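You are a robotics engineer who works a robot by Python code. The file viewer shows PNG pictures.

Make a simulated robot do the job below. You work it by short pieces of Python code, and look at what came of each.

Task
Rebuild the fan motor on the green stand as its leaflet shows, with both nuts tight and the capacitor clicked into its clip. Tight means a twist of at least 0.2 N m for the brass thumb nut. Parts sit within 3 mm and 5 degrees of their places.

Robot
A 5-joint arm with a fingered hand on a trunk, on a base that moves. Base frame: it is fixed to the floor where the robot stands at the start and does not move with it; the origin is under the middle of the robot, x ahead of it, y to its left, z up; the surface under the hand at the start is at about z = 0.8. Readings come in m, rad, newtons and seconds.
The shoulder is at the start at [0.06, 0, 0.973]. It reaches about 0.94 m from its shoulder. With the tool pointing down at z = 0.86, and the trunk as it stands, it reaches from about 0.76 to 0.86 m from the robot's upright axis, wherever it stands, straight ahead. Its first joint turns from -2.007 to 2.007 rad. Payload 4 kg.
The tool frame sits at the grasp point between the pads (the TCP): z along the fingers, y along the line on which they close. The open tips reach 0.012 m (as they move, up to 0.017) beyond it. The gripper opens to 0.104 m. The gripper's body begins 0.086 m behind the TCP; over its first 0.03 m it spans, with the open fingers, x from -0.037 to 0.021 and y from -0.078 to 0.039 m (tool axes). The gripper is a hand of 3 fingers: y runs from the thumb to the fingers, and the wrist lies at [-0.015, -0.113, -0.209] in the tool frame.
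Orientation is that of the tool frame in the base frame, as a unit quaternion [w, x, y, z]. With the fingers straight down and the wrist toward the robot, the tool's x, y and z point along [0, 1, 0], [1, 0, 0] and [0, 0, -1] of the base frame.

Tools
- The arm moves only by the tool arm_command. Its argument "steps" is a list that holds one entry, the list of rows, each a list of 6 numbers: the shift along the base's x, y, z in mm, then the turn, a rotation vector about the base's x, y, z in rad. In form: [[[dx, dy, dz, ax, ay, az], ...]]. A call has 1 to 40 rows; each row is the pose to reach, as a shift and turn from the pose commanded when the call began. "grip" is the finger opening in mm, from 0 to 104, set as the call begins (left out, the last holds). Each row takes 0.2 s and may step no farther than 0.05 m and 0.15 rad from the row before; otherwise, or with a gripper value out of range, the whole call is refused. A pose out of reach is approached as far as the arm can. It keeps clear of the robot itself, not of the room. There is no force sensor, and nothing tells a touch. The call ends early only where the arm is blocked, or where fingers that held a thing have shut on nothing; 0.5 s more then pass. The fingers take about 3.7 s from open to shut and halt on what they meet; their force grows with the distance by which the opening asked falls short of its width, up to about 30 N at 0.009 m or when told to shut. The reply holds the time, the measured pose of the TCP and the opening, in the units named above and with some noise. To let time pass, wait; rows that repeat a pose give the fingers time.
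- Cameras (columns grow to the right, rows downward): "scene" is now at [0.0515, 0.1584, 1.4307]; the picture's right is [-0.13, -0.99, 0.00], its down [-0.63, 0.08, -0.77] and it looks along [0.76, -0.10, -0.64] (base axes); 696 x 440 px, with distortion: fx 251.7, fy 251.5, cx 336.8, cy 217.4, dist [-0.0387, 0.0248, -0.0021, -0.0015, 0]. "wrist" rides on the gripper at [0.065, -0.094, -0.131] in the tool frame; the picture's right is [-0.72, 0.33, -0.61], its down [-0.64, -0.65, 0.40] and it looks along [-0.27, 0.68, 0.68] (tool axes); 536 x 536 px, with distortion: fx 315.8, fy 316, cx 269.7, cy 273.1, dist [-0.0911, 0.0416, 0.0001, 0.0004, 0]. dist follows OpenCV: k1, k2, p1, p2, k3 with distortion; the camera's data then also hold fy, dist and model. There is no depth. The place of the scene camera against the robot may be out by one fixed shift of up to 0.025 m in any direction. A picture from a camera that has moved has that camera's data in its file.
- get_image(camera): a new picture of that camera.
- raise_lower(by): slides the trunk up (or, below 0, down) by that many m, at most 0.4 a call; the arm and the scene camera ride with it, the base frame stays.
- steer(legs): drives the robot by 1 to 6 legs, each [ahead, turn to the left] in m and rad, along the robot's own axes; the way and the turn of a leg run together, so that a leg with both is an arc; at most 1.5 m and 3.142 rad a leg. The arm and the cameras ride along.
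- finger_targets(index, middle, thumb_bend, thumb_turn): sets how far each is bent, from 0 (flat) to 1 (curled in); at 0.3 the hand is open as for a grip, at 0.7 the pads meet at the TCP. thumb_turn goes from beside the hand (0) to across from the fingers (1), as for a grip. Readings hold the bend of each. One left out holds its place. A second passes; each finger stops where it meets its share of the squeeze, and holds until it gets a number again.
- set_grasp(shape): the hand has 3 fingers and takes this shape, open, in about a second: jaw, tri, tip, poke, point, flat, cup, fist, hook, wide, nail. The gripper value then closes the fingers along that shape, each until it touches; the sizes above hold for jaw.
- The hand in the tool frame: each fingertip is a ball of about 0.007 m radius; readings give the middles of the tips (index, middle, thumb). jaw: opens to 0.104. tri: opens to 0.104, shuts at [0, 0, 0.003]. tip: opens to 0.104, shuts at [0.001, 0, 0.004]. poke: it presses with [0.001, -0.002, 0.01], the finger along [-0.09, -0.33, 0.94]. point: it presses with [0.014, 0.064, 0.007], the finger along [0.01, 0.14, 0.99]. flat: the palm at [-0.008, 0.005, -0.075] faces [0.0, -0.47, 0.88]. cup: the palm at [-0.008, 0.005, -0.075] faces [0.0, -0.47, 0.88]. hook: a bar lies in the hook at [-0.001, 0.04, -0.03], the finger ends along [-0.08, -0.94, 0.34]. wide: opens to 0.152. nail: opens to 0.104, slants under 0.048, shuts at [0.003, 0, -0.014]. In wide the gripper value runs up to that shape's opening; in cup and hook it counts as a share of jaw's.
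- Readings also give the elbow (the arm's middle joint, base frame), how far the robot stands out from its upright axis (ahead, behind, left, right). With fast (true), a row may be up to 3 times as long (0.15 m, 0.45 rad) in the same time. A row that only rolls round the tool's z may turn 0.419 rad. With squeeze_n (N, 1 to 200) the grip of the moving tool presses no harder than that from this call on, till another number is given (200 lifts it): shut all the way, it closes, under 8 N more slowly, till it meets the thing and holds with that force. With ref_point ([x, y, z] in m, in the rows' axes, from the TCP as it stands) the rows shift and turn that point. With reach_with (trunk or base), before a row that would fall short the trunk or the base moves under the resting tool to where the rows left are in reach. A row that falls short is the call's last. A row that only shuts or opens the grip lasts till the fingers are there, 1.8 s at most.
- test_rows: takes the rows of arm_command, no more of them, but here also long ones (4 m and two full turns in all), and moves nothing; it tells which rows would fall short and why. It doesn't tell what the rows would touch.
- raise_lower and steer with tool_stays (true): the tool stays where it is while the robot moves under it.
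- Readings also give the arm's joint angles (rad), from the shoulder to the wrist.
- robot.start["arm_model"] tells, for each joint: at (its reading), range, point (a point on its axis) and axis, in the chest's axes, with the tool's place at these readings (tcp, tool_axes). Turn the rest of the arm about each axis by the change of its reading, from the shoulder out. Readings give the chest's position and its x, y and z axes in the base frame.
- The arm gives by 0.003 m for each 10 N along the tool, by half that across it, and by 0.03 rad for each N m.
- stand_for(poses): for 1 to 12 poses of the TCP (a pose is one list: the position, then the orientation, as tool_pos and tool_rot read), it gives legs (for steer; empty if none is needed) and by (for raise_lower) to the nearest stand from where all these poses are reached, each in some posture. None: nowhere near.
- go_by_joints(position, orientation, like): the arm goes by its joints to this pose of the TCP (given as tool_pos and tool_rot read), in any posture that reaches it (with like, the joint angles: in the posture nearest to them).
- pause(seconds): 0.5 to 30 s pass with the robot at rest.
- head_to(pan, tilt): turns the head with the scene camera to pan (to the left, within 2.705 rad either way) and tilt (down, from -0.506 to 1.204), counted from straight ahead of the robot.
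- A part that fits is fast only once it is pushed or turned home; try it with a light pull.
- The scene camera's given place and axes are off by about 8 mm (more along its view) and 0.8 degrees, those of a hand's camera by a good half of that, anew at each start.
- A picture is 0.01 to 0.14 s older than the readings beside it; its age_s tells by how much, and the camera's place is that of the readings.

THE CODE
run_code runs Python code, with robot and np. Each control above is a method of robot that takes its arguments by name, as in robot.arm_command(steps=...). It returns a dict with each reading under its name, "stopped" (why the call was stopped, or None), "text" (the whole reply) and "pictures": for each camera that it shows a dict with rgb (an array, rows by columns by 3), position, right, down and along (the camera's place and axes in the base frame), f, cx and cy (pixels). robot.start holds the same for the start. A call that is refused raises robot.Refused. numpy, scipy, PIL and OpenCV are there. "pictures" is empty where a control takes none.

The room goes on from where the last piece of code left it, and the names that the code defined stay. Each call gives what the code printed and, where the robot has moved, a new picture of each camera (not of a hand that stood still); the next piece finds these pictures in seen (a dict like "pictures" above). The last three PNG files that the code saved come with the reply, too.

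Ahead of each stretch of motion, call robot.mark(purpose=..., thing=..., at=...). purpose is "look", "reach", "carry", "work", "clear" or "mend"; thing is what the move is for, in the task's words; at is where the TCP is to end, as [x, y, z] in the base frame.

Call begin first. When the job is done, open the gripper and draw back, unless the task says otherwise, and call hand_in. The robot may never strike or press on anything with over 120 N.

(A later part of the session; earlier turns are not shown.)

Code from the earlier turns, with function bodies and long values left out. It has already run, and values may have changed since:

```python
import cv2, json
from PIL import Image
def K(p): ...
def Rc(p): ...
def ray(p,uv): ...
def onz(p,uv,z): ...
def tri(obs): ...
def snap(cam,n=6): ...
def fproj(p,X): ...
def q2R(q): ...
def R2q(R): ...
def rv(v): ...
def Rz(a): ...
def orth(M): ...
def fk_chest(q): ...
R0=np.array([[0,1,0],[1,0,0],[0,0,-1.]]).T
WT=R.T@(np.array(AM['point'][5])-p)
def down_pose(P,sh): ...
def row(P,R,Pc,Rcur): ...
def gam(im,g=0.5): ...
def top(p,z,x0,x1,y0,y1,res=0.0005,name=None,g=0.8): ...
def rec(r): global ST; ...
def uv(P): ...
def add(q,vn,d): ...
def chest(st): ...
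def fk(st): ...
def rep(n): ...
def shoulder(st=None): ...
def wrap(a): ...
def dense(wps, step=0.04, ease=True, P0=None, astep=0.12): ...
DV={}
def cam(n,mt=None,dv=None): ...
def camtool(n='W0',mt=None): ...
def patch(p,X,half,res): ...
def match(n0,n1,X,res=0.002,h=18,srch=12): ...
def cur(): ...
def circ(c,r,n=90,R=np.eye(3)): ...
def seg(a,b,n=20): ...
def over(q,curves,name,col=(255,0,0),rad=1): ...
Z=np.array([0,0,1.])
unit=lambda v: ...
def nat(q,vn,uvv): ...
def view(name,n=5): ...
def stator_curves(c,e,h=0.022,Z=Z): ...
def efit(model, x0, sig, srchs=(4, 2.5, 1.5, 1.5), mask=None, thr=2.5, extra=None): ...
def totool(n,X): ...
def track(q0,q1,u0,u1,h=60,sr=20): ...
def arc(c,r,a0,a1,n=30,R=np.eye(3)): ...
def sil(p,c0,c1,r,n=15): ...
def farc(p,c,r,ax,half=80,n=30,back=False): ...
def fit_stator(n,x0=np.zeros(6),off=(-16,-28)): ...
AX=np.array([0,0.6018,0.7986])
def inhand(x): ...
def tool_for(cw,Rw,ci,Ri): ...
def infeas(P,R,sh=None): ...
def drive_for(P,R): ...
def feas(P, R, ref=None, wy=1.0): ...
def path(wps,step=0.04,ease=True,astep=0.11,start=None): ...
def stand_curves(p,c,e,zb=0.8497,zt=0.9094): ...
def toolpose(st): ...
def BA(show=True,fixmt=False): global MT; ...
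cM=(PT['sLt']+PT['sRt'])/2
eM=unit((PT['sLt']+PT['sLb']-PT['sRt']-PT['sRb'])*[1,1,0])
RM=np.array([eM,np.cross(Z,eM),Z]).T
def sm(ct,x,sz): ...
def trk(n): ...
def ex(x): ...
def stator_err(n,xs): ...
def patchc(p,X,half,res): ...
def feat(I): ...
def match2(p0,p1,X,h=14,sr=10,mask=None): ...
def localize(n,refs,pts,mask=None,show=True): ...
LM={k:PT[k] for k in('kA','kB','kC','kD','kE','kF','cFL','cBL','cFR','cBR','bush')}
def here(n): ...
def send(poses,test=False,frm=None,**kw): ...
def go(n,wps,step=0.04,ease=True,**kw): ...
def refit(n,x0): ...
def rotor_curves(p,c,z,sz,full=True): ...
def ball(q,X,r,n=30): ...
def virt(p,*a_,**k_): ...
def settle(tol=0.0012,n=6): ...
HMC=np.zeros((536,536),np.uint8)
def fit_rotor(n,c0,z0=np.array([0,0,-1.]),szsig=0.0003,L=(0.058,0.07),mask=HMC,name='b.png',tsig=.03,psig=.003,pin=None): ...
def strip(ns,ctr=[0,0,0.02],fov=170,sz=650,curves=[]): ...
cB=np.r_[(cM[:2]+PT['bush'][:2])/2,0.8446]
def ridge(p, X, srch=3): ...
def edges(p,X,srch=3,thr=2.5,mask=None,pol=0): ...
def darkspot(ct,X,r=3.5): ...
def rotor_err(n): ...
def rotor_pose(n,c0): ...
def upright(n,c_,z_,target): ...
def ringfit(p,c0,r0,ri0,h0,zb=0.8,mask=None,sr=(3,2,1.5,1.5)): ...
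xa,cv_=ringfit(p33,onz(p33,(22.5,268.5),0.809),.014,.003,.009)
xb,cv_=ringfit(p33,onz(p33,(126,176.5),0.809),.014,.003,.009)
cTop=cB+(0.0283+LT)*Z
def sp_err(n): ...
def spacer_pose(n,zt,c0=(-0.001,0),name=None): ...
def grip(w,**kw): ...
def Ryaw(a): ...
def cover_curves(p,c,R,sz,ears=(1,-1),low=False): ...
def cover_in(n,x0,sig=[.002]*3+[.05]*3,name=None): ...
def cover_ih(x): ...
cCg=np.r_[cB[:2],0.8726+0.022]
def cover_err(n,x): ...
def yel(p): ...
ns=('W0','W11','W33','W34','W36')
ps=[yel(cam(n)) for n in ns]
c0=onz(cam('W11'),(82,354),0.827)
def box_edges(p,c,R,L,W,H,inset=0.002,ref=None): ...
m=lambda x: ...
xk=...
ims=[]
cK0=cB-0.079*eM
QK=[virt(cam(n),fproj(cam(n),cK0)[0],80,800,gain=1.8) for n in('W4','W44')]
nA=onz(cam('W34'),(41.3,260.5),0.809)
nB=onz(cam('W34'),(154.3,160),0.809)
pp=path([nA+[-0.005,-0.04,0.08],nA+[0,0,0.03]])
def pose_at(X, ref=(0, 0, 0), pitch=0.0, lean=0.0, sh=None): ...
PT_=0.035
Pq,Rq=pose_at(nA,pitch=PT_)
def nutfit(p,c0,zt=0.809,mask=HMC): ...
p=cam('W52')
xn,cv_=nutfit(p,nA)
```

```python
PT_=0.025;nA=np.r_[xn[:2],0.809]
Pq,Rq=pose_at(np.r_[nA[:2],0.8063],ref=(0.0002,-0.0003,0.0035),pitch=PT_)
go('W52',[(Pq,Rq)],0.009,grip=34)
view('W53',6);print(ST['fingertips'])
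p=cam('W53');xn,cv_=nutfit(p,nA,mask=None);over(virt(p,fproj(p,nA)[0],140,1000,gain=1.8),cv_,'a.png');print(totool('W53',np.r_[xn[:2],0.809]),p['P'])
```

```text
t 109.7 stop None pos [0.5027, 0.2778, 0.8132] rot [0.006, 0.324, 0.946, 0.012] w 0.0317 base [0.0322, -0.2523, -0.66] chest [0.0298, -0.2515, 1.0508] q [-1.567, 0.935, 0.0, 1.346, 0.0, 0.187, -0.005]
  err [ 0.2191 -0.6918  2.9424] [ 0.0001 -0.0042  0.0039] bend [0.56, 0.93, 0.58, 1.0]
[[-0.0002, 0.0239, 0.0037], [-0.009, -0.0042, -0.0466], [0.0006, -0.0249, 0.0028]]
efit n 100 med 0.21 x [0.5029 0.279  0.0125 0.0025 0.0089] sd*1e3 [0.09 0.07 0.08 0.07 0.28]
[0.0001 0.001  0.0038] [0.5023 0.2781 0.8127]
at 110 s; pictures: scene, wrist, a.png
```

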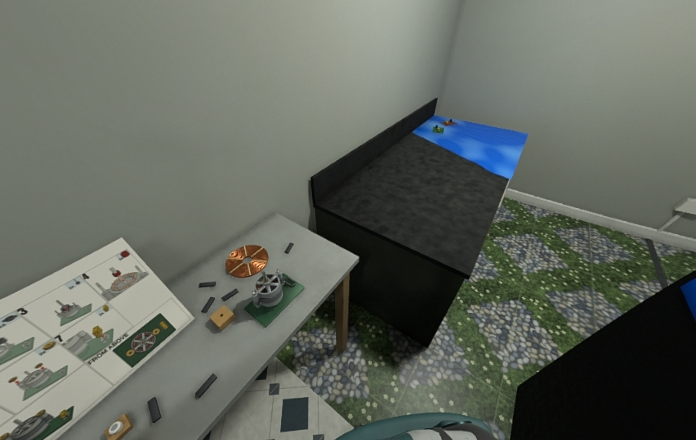

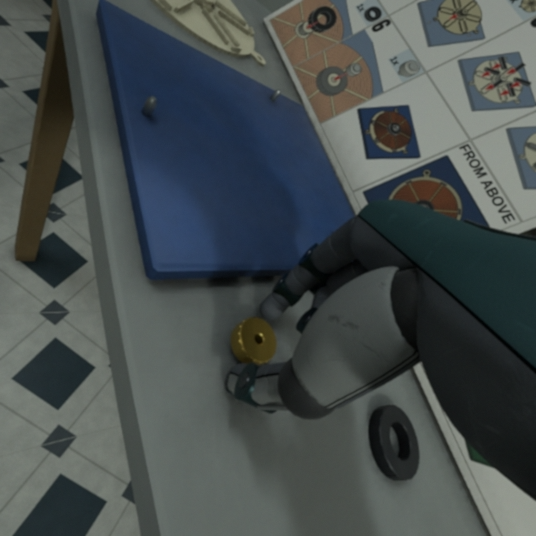

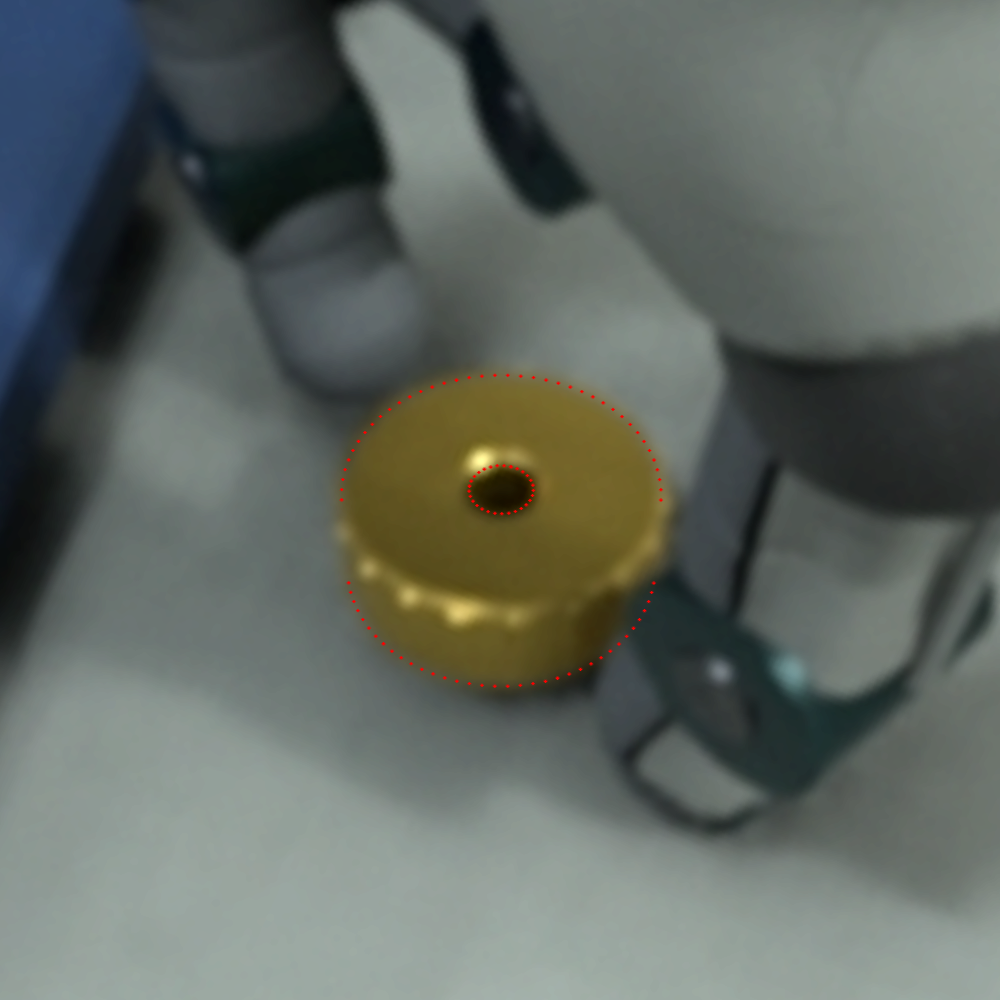

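```python
import re,ast
def cmd_tips():
    o=[]
    for d in np.arange(5)*0.2:
        t=robot.test_rows(steps=[[[float(d)]*3+[0,0,0]]])['text'];o.append(np.array(ast.literal_eval(t[t.index('[['):]))-d/1000)
    return np.mean(o,0)
def lag(n=None):
    P,R=here(n) if n else cur();T=cmd_tips();d=(P+np.array(ST['fingertips'])@R.T-T);print('actual - commanded (mm)',np.round(d*1000,1).tolist());return d.mean(0)
lag();print(cmd_tips())
LN={}
for k,(u_,z_) in dict(pc=((148,277),.808),ring=((394,441),.808),lf=((361,193),.803),peg=((148,110),.808),pc2=((366,262),.808)).items():LN[k]=onz(cam('W53'),u_,z_)
LN['nut']=nA
localize('W53',['W52'],LN,None)
```

```text
actual - commanded (mm) [[0.4, -0.7, 2.7], [0.1, -0.7, 1.8], [-0.0, 0.0, 2.5]]
[[0.5168 0.2976 0.807 ]
 [0.5058 0.269  0.8574]
 [0.4866 0.2588 0.8068]]
W53 dv [ -0.09   0.15  -0.28 -11.07   2.21   0.54] 5 pts, med 0.15 bad ['nut']
at 110 s; pictures: scene, wrist
```

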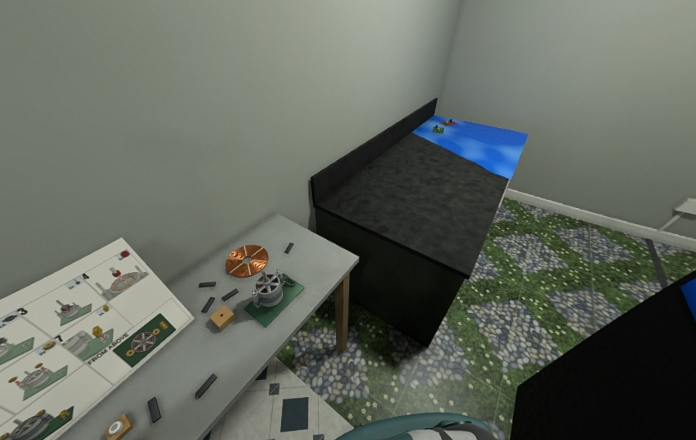

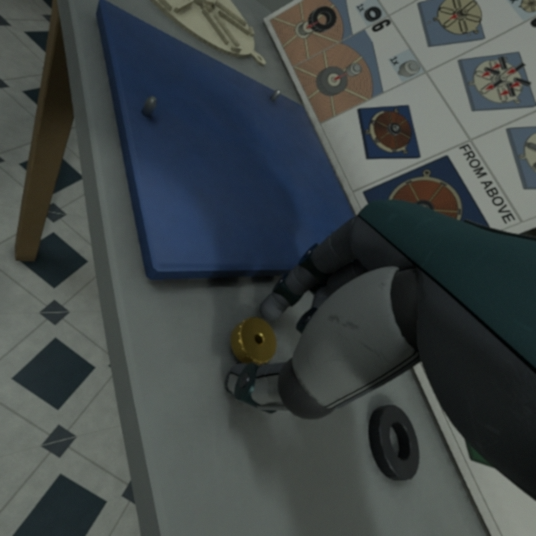

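```python
DV.pop('W53')
P,R=here('W53');go('W53',[(P-0.0015*Z+R[:,1]*0.0008,R)])
view('W54',6);print(ST['fingertips']);lag()
p=cam('W54');xn,cv_=nutfit(p,nA,mask=None);print(totool('W54',np.r_[xn[:2],0.809]),p['P'])
strip(['W53','W54'],ctr=[0,0,0.004],fov=130,sz=800,curves=[circ(totool('W54',np.r_[xn[:2],0.809]),.0125)]);
```

```text
t 110.1 stop None pos [0.5028, 0.2782, 0.813] rot [0.005, 0.324, 0.946, 0.012] w 0.0324 base [0.0323, -0.2523, -0.66] chest [0.0298, -0.2516, 1.0507] q [-1.567, 0.937, 0.0, 1.34, 0.0, 0.192, -0.005]
  err [-0.15   -0.1253  1.5708] [-0.0002  0.0011  0.0001] bend [0.56, 0.93, 0.57, 1.0]
[[-0.0002, 0.0239, 0.0037], [-0.009, -0.0042, -0.0466], [0.0006, -0.0249, 0.0028]]
actual - commanded (mm) [[0.3, -0.8, 4.2], [0.1, -0.8, 3.5], [-0.3, -0.1, 4.2]]
efit n 99 med 0.26 x [0.5033 0.2792 0.0125 0.0026 0.0091] sd*1e3 [0.09 0.07 0.09 0.08 0.29]
[-0.0001  0.0009  0.0039] [0.5026 0.2786 0.8128]
at 110 s; pictures: scene, wrist, a.png
```

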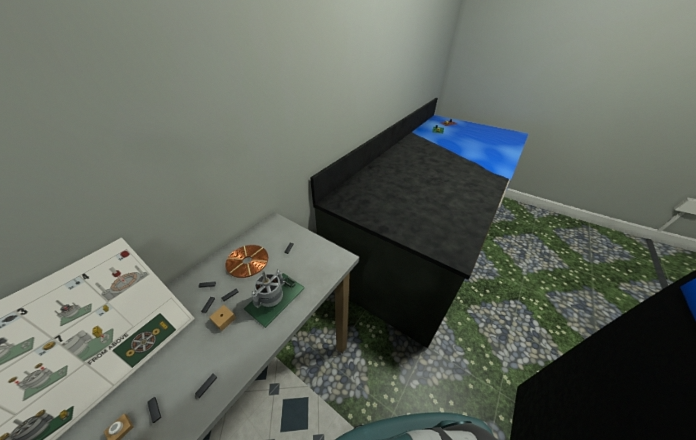

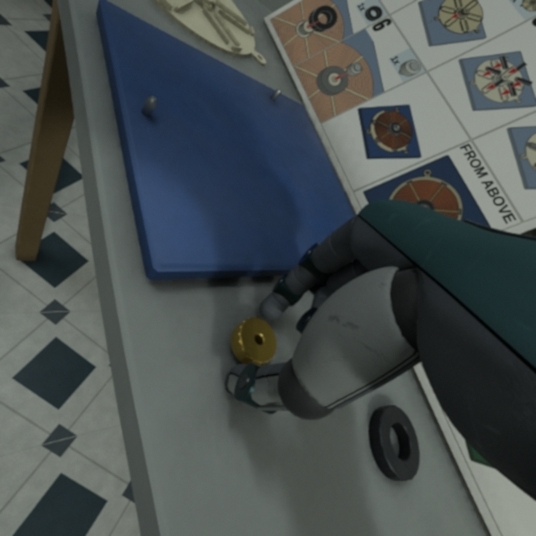

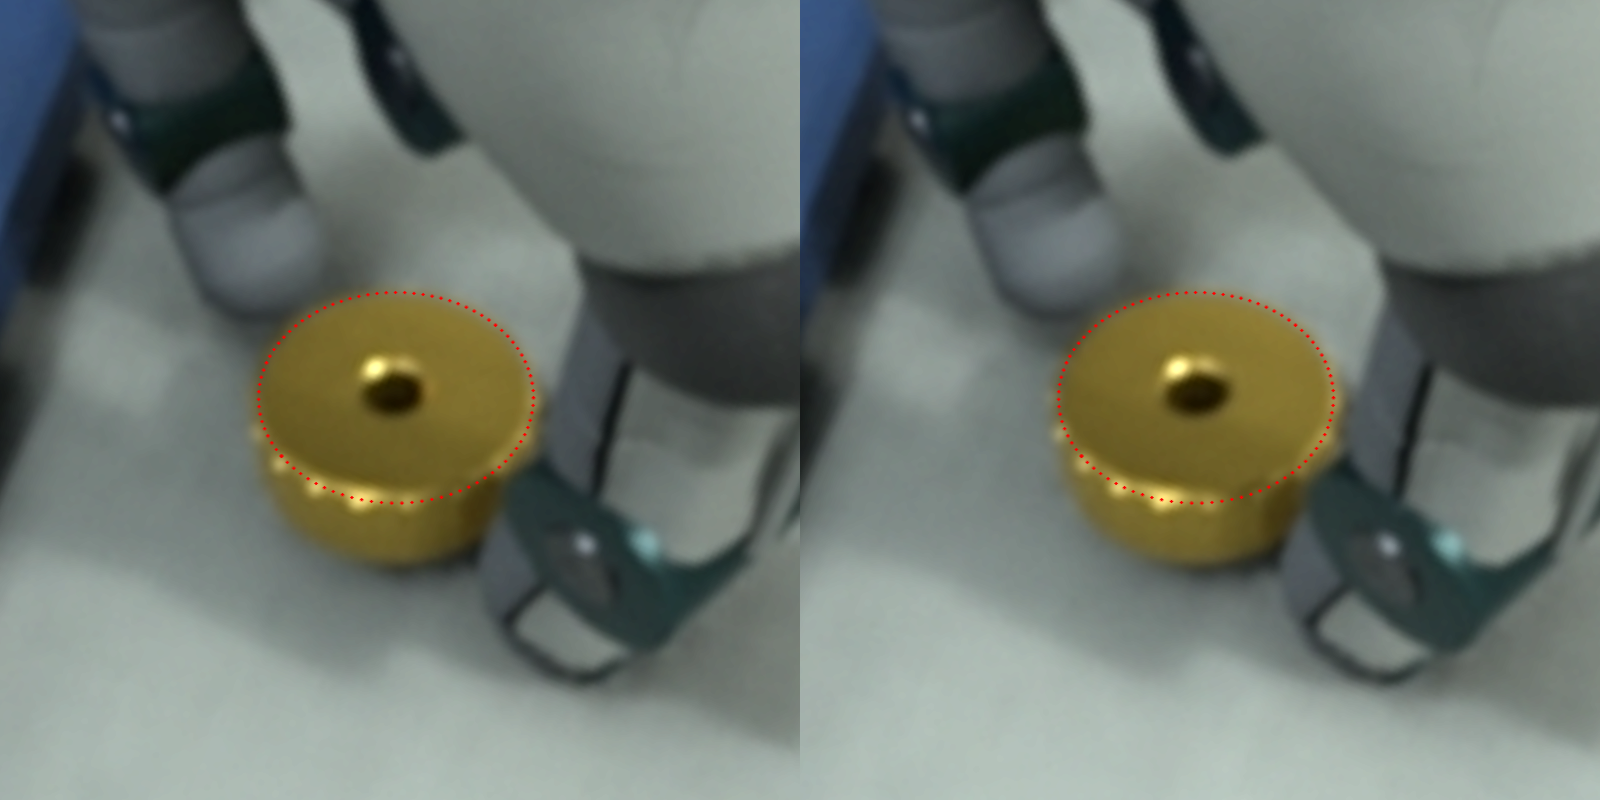

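```python
rec(robot.arm_command(steps=[[[0,0,2.2,0,0,0]]],grip=0,squeeze_n=7))
settle();lag()
view('W55',6);print(cur()[0])
strip(['W54','W55'],ctr=[0,0,0.004],fov=130,sz=800,curves=[circ(totool('W54',np.r_[xn[:2],0.809]),.0125)]);
```

```text
t 110.8 stop None pos [0.5016, 0.2777, 0.813] rot [0.005, 0.324, 0.946, 0.011] w 0.0191 base [0.0322, -0.2523, -0.66] chest [0.0299, -0.2515, 1.0506] q [-1.567, 0.935, 0.0, 1.344, 0.0, 0.194, -0.005]
settled t 111.3 0.018 [[0.0013, 0.0145, 0.0042], [-0.0091, -0.0039, -0.0485], [0.0, -0.0195, 0.0027]] [0.63, 0.94, 0.61, 1.0]
actual - commanded (mm) [[-1.5, -1.4, 0.9], [-0.7, -1.1, 0.6], [-0.5, -0.9, 1.4]]
[0.5016 0.2779 0.8122]
at 111 s; pictures: scene, wrist, a.png
```

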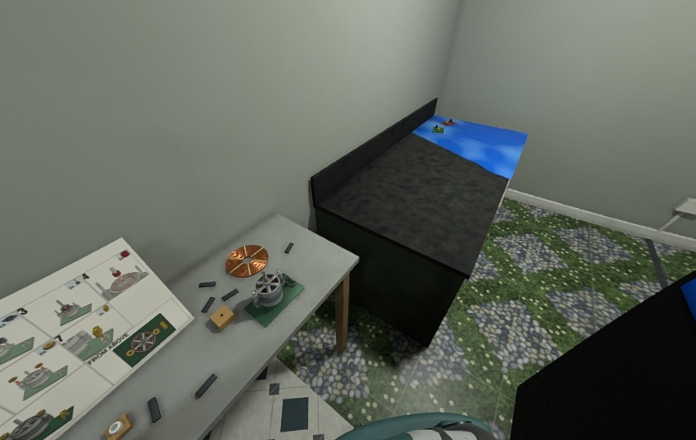

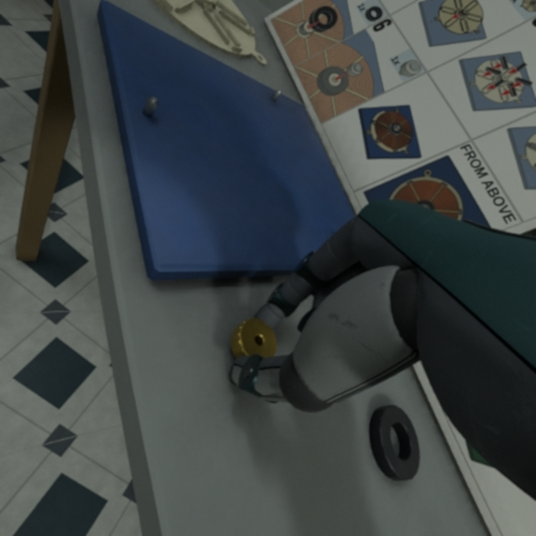

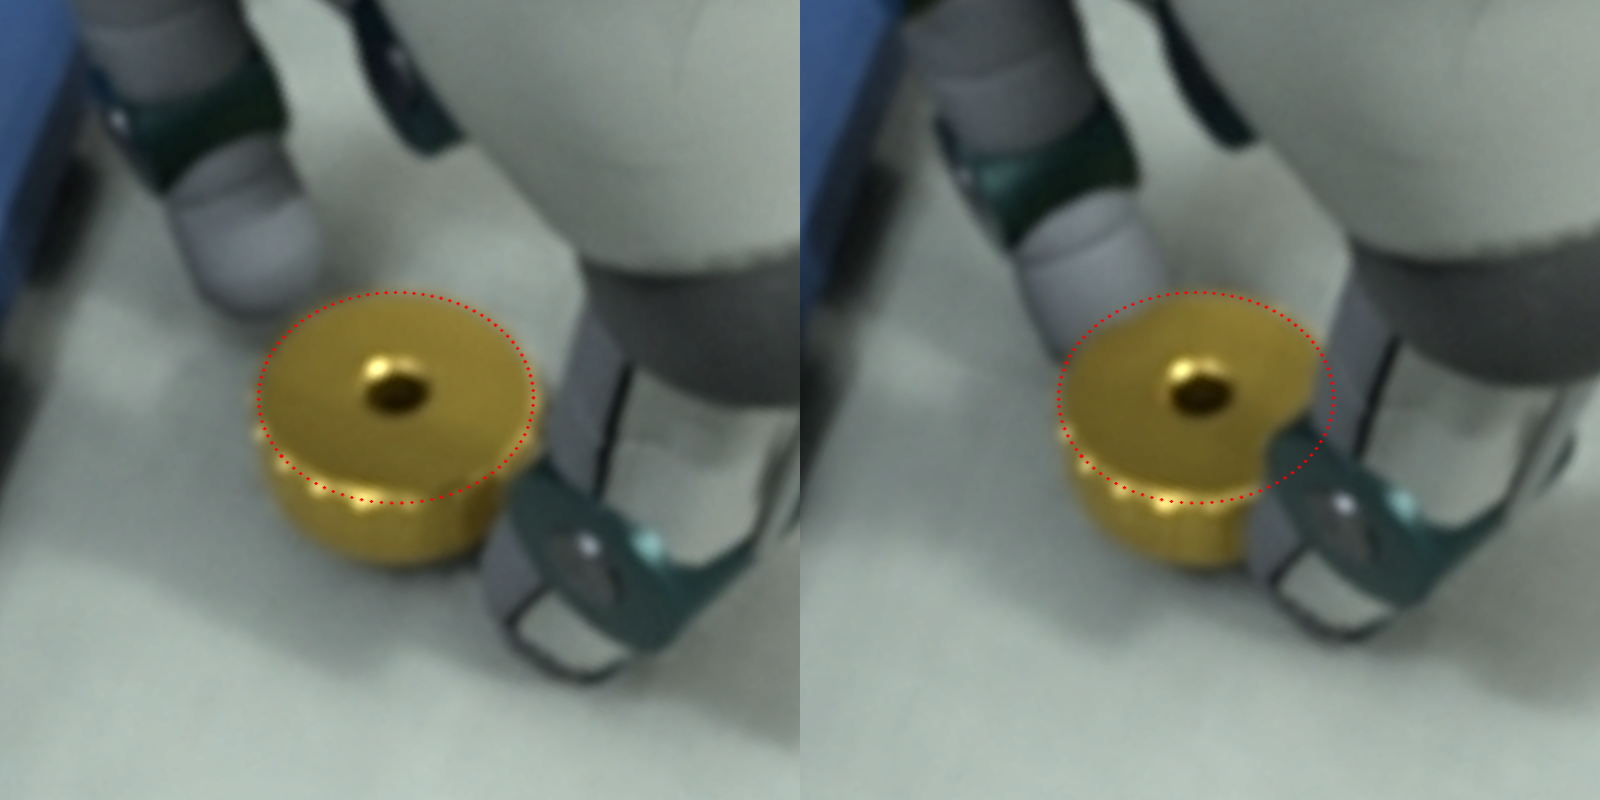

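```python
sL=cM+0.047*eM;sR=cM-0.047*eM
robot.mark(purpose='carry',thing='brass thumb nut',at=[sR[0],sR[1],0.919])
P,R=cur();go(None,[(P+0.024*Z,R)],0.008,ease=False)
view('W56',6);print(ST['fingertips']);lag()
HMN=np.zeros((536,536),np.uint8)
cv2.fillPoly(HMN,[np.array([(226,378),(232,357),(250,352),(272,353),(292,350),(300,330),(330,290),(370,190),(536,215),(536,536),(480,500),(415,395),(310,420),(270,405),(238,392)]),np.array([(246,319),(256,298),(285,305),(276,329),(262,326)])],1)
def nut_in(n,zt,c0=(0.001,-0.0012),name=None,tsig=.05):
    ct=camtool(n);cy=yel(ct);up=-Z
    def m(x):
        c=np.array([x[0],x[1],zt]);u_=unit(np.array([x[2],x[3],-1]));Rn=rv(np.cross(Z,-u_))
        return [(cy,farc(ct,c,.01225,u_,95,40,True)),(ct,circ(c,.0025,30,Rn)),(cy,farc(ct,c-.0088*u_,.01225,u_,80,36))]+[(cy,k) for k in sil(ct,c-.001*u_,c-.008*u_,.0126,6)]
    x=efit(m,[c0[0],c0[1],0,PT_],[.003,.003,tsig,tsig],srchs=(5,3,2,2),mask=HMN)
    if name:over(virt(ct,fproj(ct,[0,0,0.004])[0],90,800,up=-Z,gain=2),[k for _,k in m(x)],name)
    return np.array([x[0],x[1],zt]),unit(np.array([x[2],x[3],-1]))
for n in('W55','W56'):ci,ui=nut_in(n,0.0015,name='b.png')
strip(['W55','W56'],ctr=[0,0,0.004],fov=130,sz=800,curves=[circ(ci,.01225)]);
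```

```text
t 112.9 stop None pos [0.5022, 0.2785, 0.8344] rot [0.006, 0.324, 0.946, 0.012] w 0.0159 base [0.0322, -0.2523, -0.66] chest [0.0301, -0.2511, 1.0507] q [-1.567, 0.895, 0.0, 1.351, 0.0, 0.223, -0.005]
  err [ 0.4308  0.561  -2.0931] [ 0.0009 -0.0011  0.0001] bend [0.63, 1.0, 0.62, 1.0]
[[0.0007, 0.0152, 0.0052], [-0.0082, -0.0017, -0.0577], [-0.0002, -0.0195, 0.0036]]
actual - commanded (mm) [[-0.1, -0.6, -1.1], [-0.9, -0.0, -1.3], [-0.5, -1.2, -1.7]]
efit n 71 med 0.18 x [ 0.0008 -0.0013  0.0216  0.0017] sd*1e3 [ 0.08  0.09 16.96 21.84]
efit n 70 med 0.21 x [ 0.0006 -0.0009 -0.0253  0.0608] sd*1e3 [ 0.09  0.09 16.39 22.55]
at 113 s; pictures: scene, wrist, b.png, a.png
```

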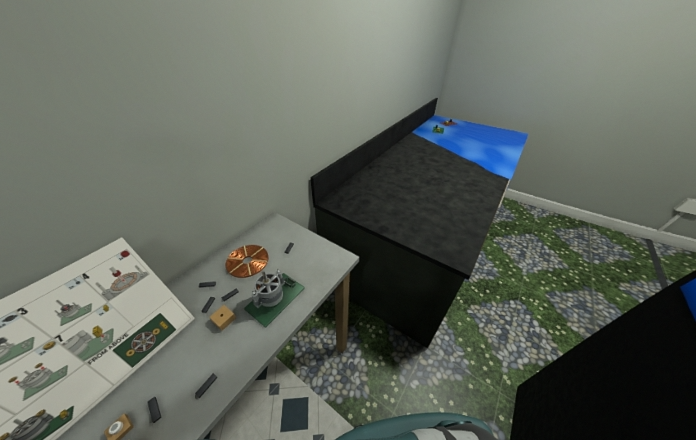

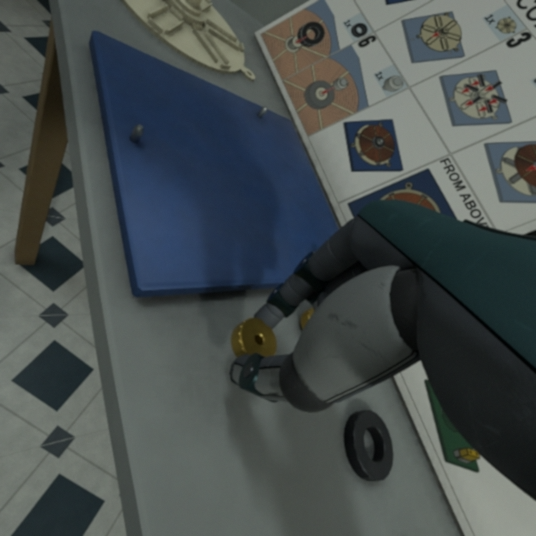

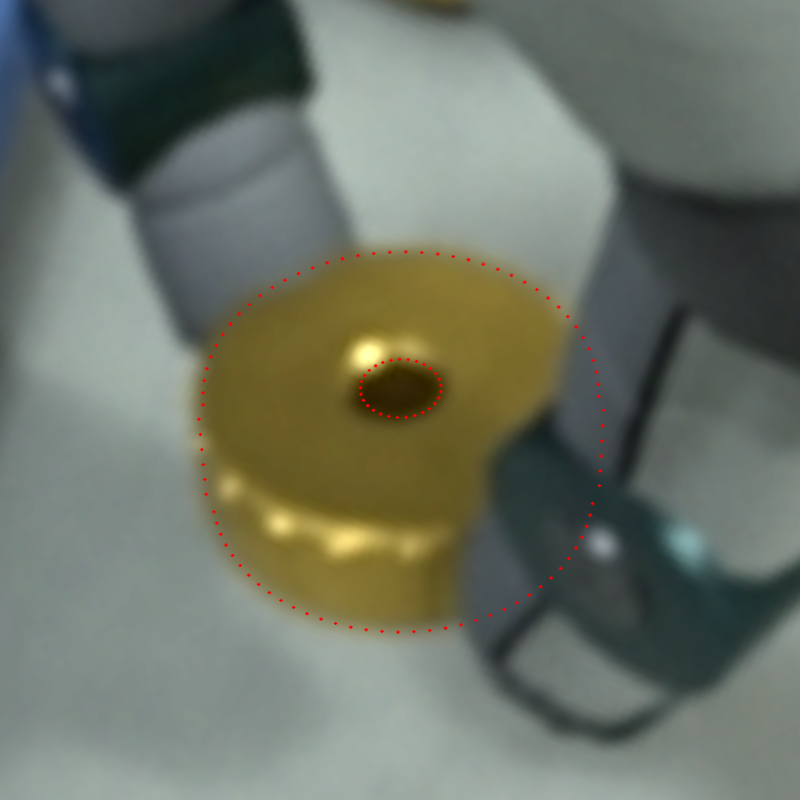

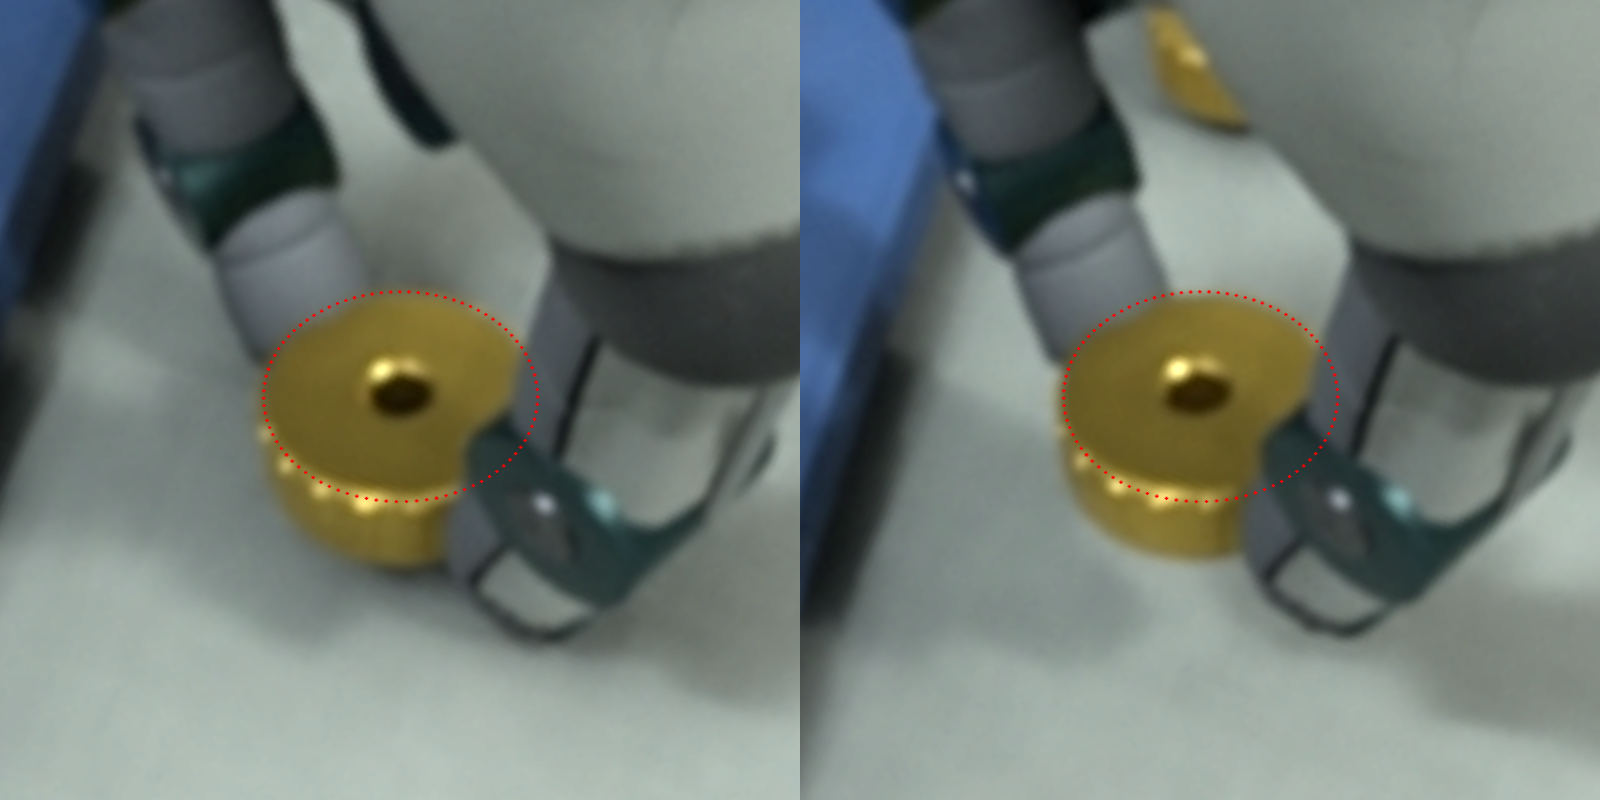

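```python
ui=unit(np.array([0,PT_,-1]));nb=ci-0.0085*ui
Pg,Rg=pose_at(sR,ref=nb,pitch=PT_)
go(None,[pose_at(np.array([0.52,0.2,0.9]),pitch=PT_),pose_at(np.array([0.6,-0.05,0.955]),pitch=PT_),pose_at(np.array([0.635,-0.27,0.975]),pitch=PT_),(np.r_[Pg[:2]+[0,0.006],0.972],Rg),(Pg+0.035*Z,Rg),(Pg+0.016*Z,Rg)],0.04)
view('W57',6);print(ST['fingertips']);localize('W57',['W45','W50','W44'],LM,HMC);lag('W57')
ci,_=nut_in('W57',0.0015);nb=ci-0.0085*ui
def nut_err(n,s_):
    p=cam(n);e=p['P']+p['R']@nb-s_;print('nut bottom - stud top',e*1000,'axis',p['R']@ui);return e
nut_err('W57',sR)
def studview(n,s_,name='a.png',fov=150,extra=[]):
    a=virt(cam(n),fproj(cam(n),s_)[0],fov,1100,gain=1.6);over(a,stand_curves(a,cM,eM,0.8966,cM[2])[2:-1]+[circ(np.r_[s_[:2],0.8966],.008,30),circ(cTop,.002,12)]+extra,name);return a
a=studview('W57',sR)
```

```text
t 117.3 stop None pos [0.6479, -0.3578, 0.9382] rot [0.009, 0.758, 0.652, 0.008] w 0.0158 base [0.0322, -0.2523, -0.66] chest [0.0303, -0.2514, 1.0507] q [-0.511, 0.391, 0.0, 1.901, 0.0, 0.182, 0.003]
  err [-0.8522  1.0654  0.9634] [ 0.0018  0.0025 -0.0012] bend [0.63, 1.0, 0.62, 1.0]
[[0.0007, 0.0152, 0.0052], [-0.0082, -0.0017, -0.0577], [-0.0002, -0.0195, 0.0036]]
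W57 dv [ 1.64  0.71  0.46  0.26 -1.56 -0.36] 11 pts, med 0.33 bad ['kA', 'kB', 'b2b']
actual - commanded (mm) [[0.5, 0.7, 0.2], [0.8, 1.7, 0.0], [-0.2, 1.0, -0.3]]
efit n 72 med 0.33 x [ 0.0005 -0.0008 -0.0504  0.032 ] sd*1e3 [ 0.08  0.1  11.25 24.43]
nut bottom - stud top [ 0.8911  1.6619 17.4296] axis [ 0.0009 -0.0021  1.    ]
at 117 s; pictures: scene, wrist, a.png
```

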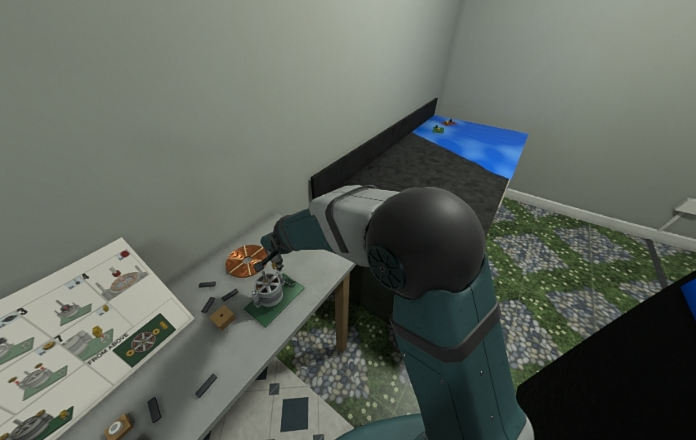

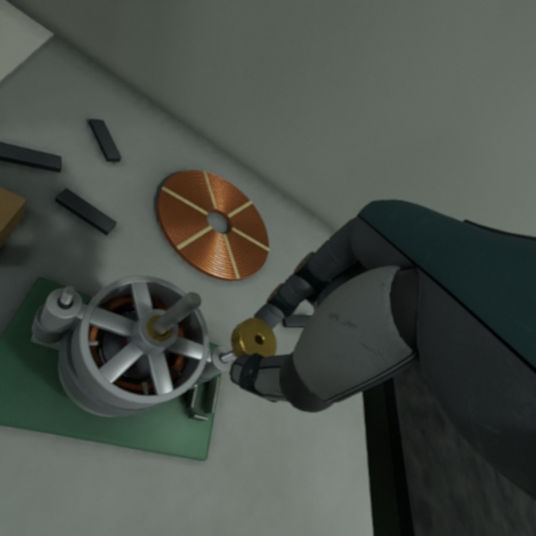

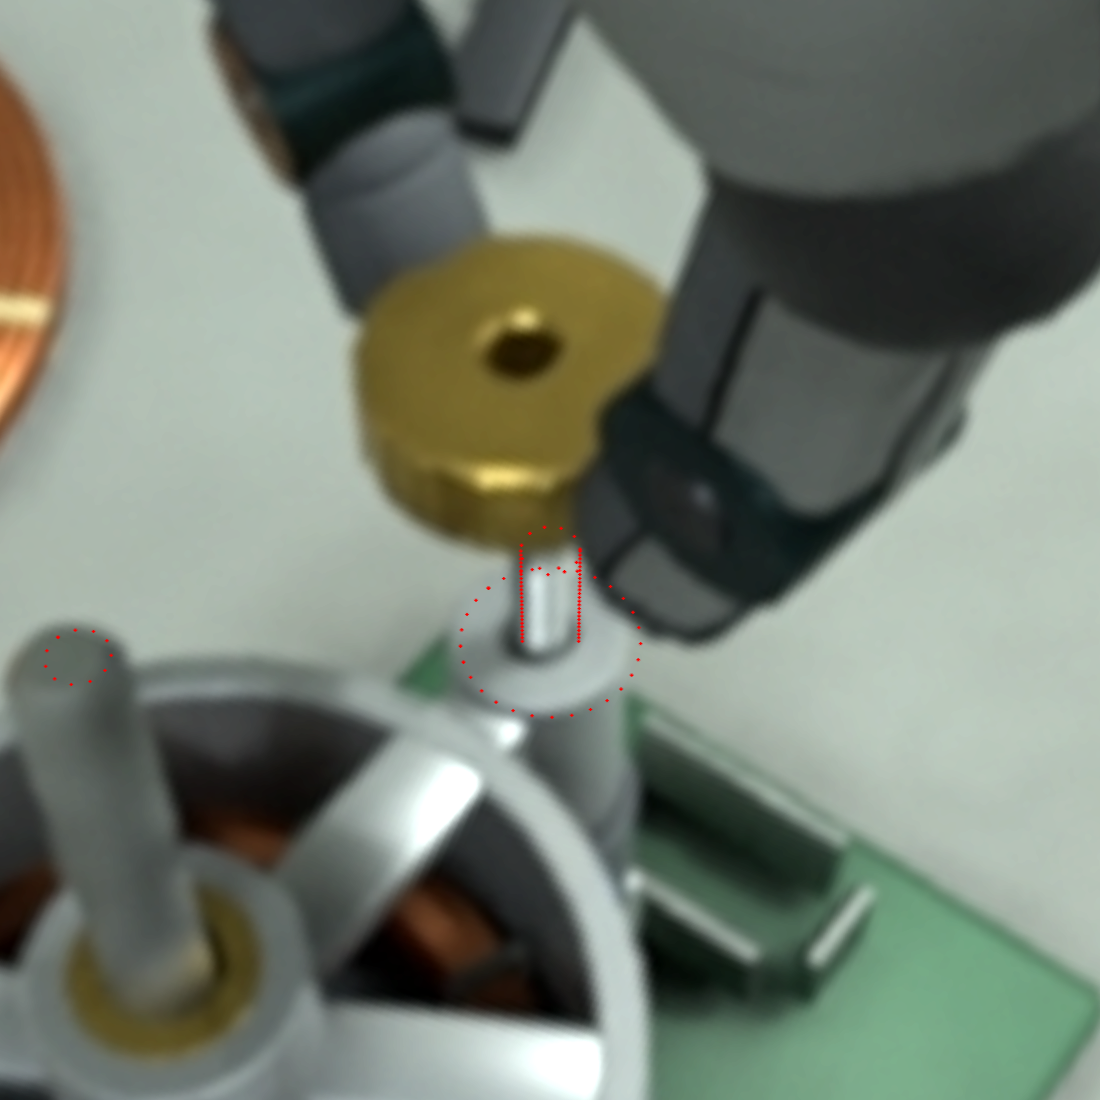

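```python
LC={k:LM[k] for k in('kC','kD','kE','kF','kc','cFR','b3a','b3b','cFL')}
for i in range(6):
    for j,da in enumerate((-9,9)):LC['sp%d%d'%(i,j)]=cCg+RM@Rz(np.radians(60*i+da))@np.array([0.033,0,0])
LC['eL']=np.r_[sL[:2]+0.005*eM[:2],0.8966]
e=nut_err('W57',sR+[0.00015,0.00015,0]);P,R=here('W57')
go('W57',[(P-e+0.0025*Z,R)],0.006,ease=False)
HMB=HMN.copy();cv2.circle(HMB,(254,341),26,1,-1)
view('W58',6);localize('W58',['W57'],LC,HMB);lag('W58');ci,_=nut_in('W58',0.0015);nb=ci-0.0085*ui;e=nut_err('W58',sR);a=studview('W58',sR)
```

```text
nut bottom - stud top [ 0.7411  1.5119 17.4296] axis [ 0.0009 -0.0021  1.    ]
t 118.2 stop None pos [0.6481, -0.3609, 0.9227] rot [0.009, 0.759, 0.651, 0.008] w 0.0157 base [0.0323, -0.2523, -0.66] chest [0.0301, -0.2513, 1.0507] q [-0.508, 0.417, 0.0, 1.913, 0.0, 0.141, 0.002]
  err [-0.8383 -1.6695 -0.7173] [-0.001  -0.0006 -0.002 ] bend [0.62, 1.0, 0.62, 1.0]
W58 dv [0.72 1.48 0.23 0.14 0.78 0.55] 20 pts, med 0.18 bad ['sp30', 'sp40', 'sp41']
actual - commanded (mm) [[0.2, 0.5, -0.3], [0.5, 1.5, -0.4], [-0.4, 0.8, -0.7]]
efit n 69 med 0.26 x [ 0.0005 -0.0005 -0.0189  0.0936] sd*1e3 [ 0.09  0.09 17.93 21.41]
nut bottom - stud top [ 0.2741 -0.0504  2.0157] axis [ 0.0011 -0.0012  1.    ]
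at 118 s; pictures: scene, wrist, a.png
```

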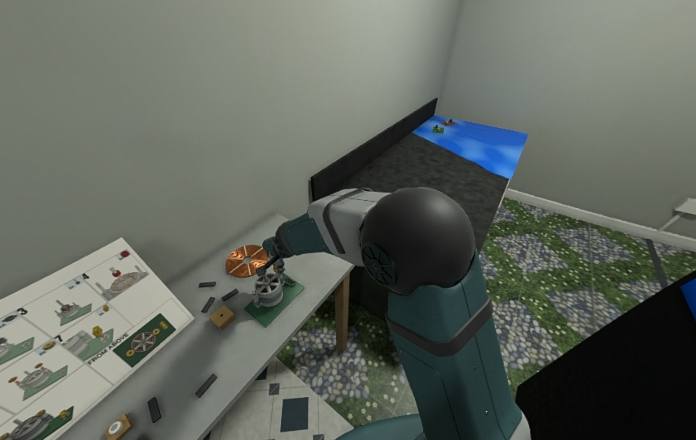

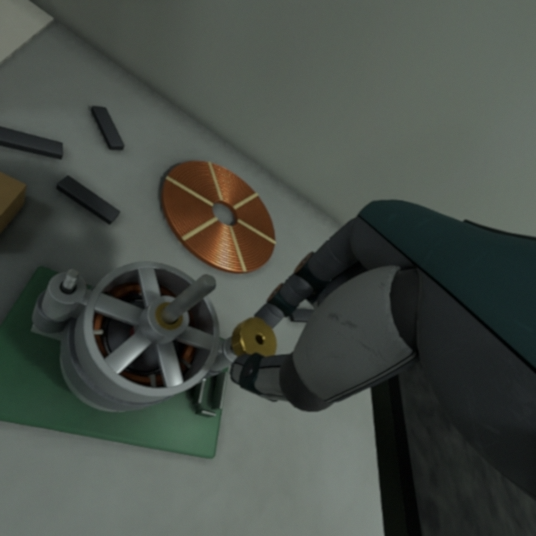

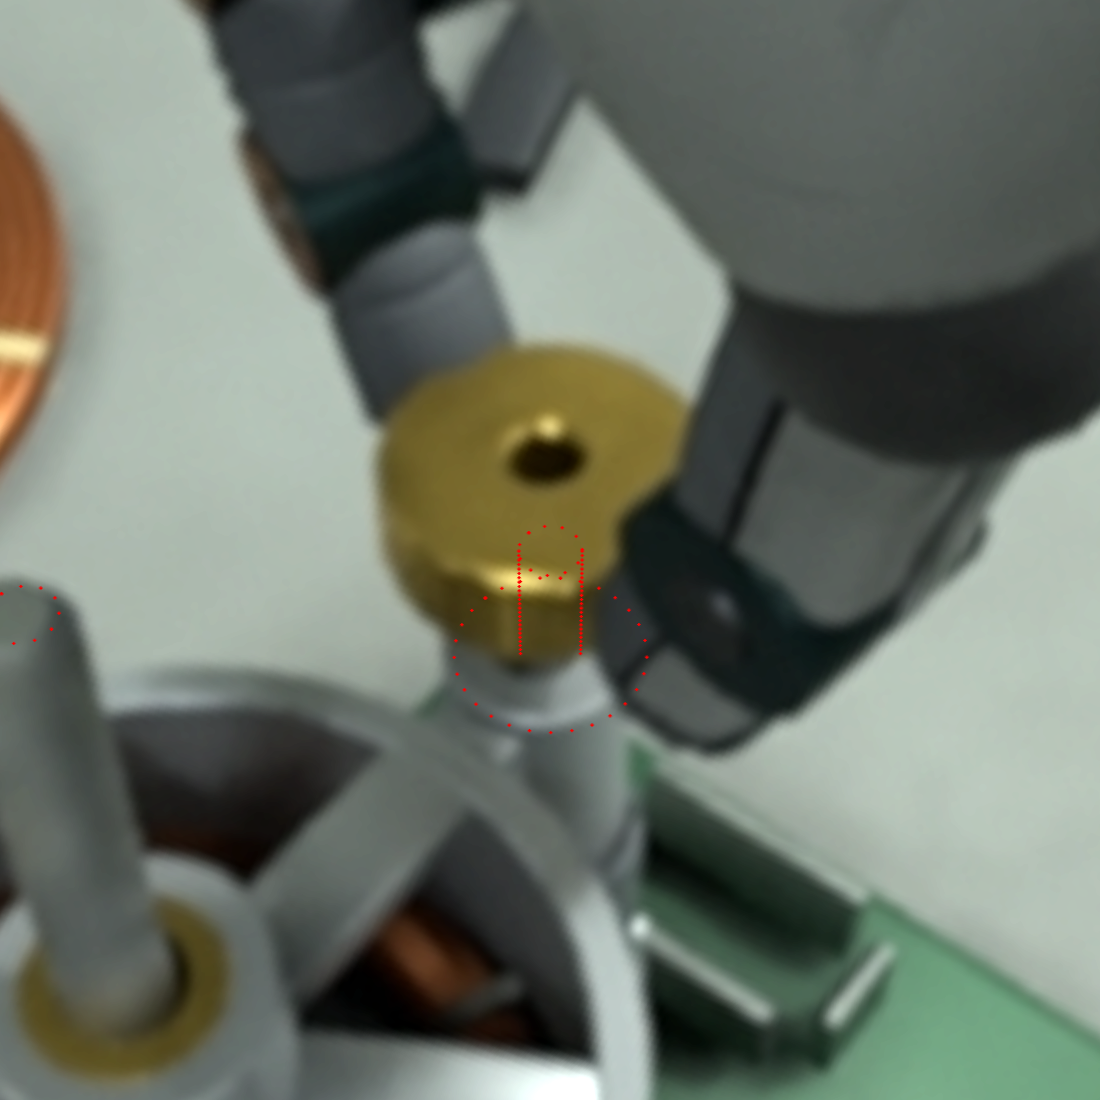

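```python
def rel(rows,**kw):
    r=rec(robot.arm_command(steps=[[[float(v) for v in (list(x)+[0,0,0])[:6]] for x in rows]],**kw))
    if r['stopped']:print(r['text'])
    return r
def holespot(n,X0):
    return darkspot(cam(n),X0,5)
rel([[0,0,-2],[0,0,-4],[0,0,-5.5]])
view('W59',6);localize('W59',['W57','W58'],LC,HMB);lag('W59');print(ST['fingertips']);c2,_=nut_in('W59',0.0015);e=nut_err('W59',sR)
strip(['W58','W59'],ctr=[0,0,0.008],fov=110,sz=800,curves=[circ(ci,.01225)]);
```

```text
t 119.1 stop None pos [0.6484, -0.3595, 0.9174] rot [0.009, 0.759, 0.651, 0.008] w 0.0157 base [0.0322, -0.2523, -0.66] chest [0.0302, -0.2513, 1.0507] q [-0.508, 0.428, 0.0, 1.915, 0.0, 0.129, 0.002]
W59 dv [ 0.7   0.96 -0.12  0.04  1.17  0.9 ] 21 pts, med 0.08 bad []
actual - commanded (mm) [[0.5, 0.8, -0.7], [0.8, 1.7, -0.8], [-0.2, 1.0, -1.1]]
[[0.0007, 0.0152, 0.0052], [-0.0082, -0.0017, -0.0577], [-0.0002, -0.0195, 0.0036]]
efit n 72 med 0.19 x [ 0.0007 -0.0007  0.0043  0.1032] sd*1e3 [ 0.08  0.08 18.44 22.01]
nut bottom - stud top [ 0.5413  0.1863 -3.8001] axis [ 0.0022 -0.0012  1.    ]
at 119 s; pictures: scene, wrist, a.png
```

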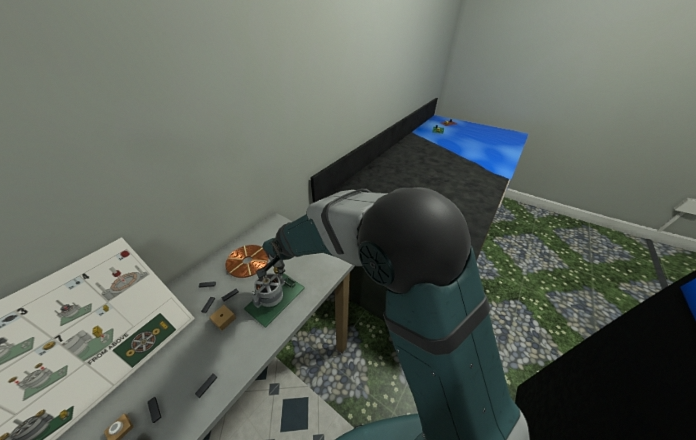

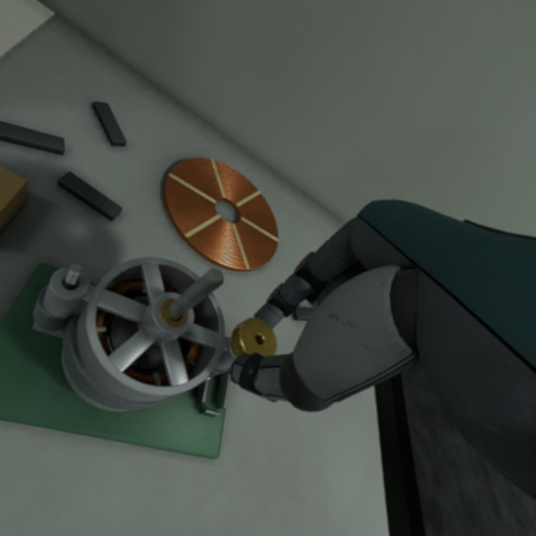

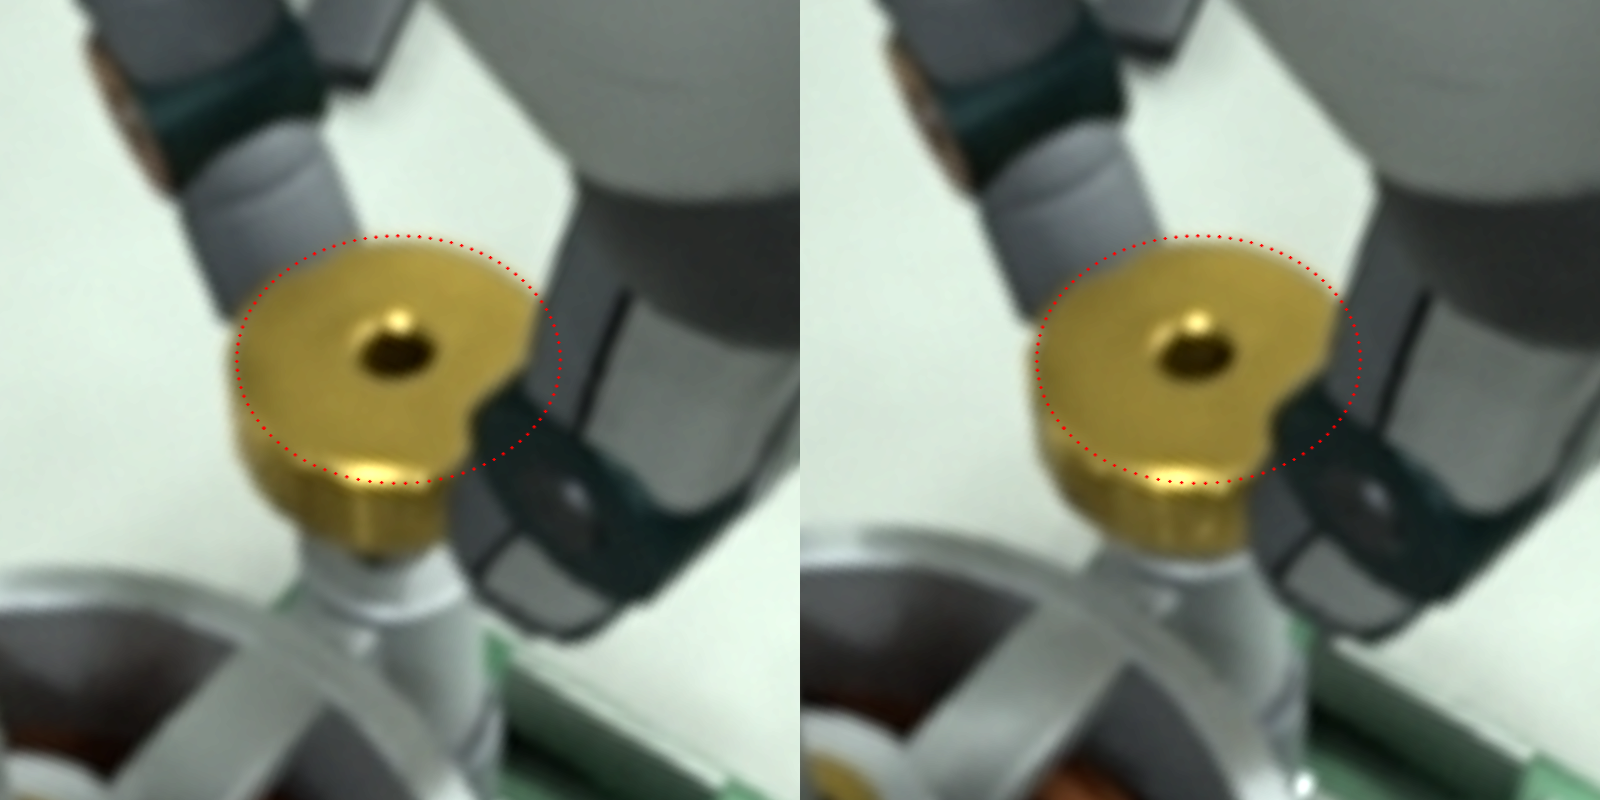

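```python
rel([[-0.2,0,-2],[-0.3,0,-4]])
view('W60',6);localize('W60',['W57','W59'],LC,HMB);lag('W60');print(ST['fingertips']);c2,_=nut_in('W60',0.0015);e=nut_err('W60',sR)
strip(['W59','W60'],ctr=[0,0,0.008],fov=110,sz=800,curves=[circ(ci,.01225)]);
```

```text
t 119.8 stop None pos [0.6484, -0.3605, 0.9134] rot [0.01, 0.759, 0.651, 0.009] w 0.0156 base [0.0322, -0.2523, -0.66] chest [0.0298, -0.2512, 1.0508] q [-0.508, 0.436, 0.0, 1.916, 0.0, 0.117, 0.002]
W60 dv [ 0.64  1.15  0.16 -0.01  2.04  0.72] 21 pts, med 0.09 bad []
actual - commanded (mm) [[1.0, 0.8, -0.1], [1.3, 1.4, -0.2], [0.5, 0.6, -0.5]]
[[0.0, 0.015, 0.0052], [-0.0082, -0.0017, -0.0577], [-0.0002, -0.0195, 0.0036]]
efit n 67 med 0.27 x [ 0.0004 -0.0001 -0.0225  0.0526] sd*1e3 [ 0.1   0.11 17.89 23.11]
nut bottom - stud top [ 0.7688 -0.1744 -7.1934] axis [-0.0001 -0.0007  1.    ]
at 120 s; pictures: scene, wrist, a.png
```

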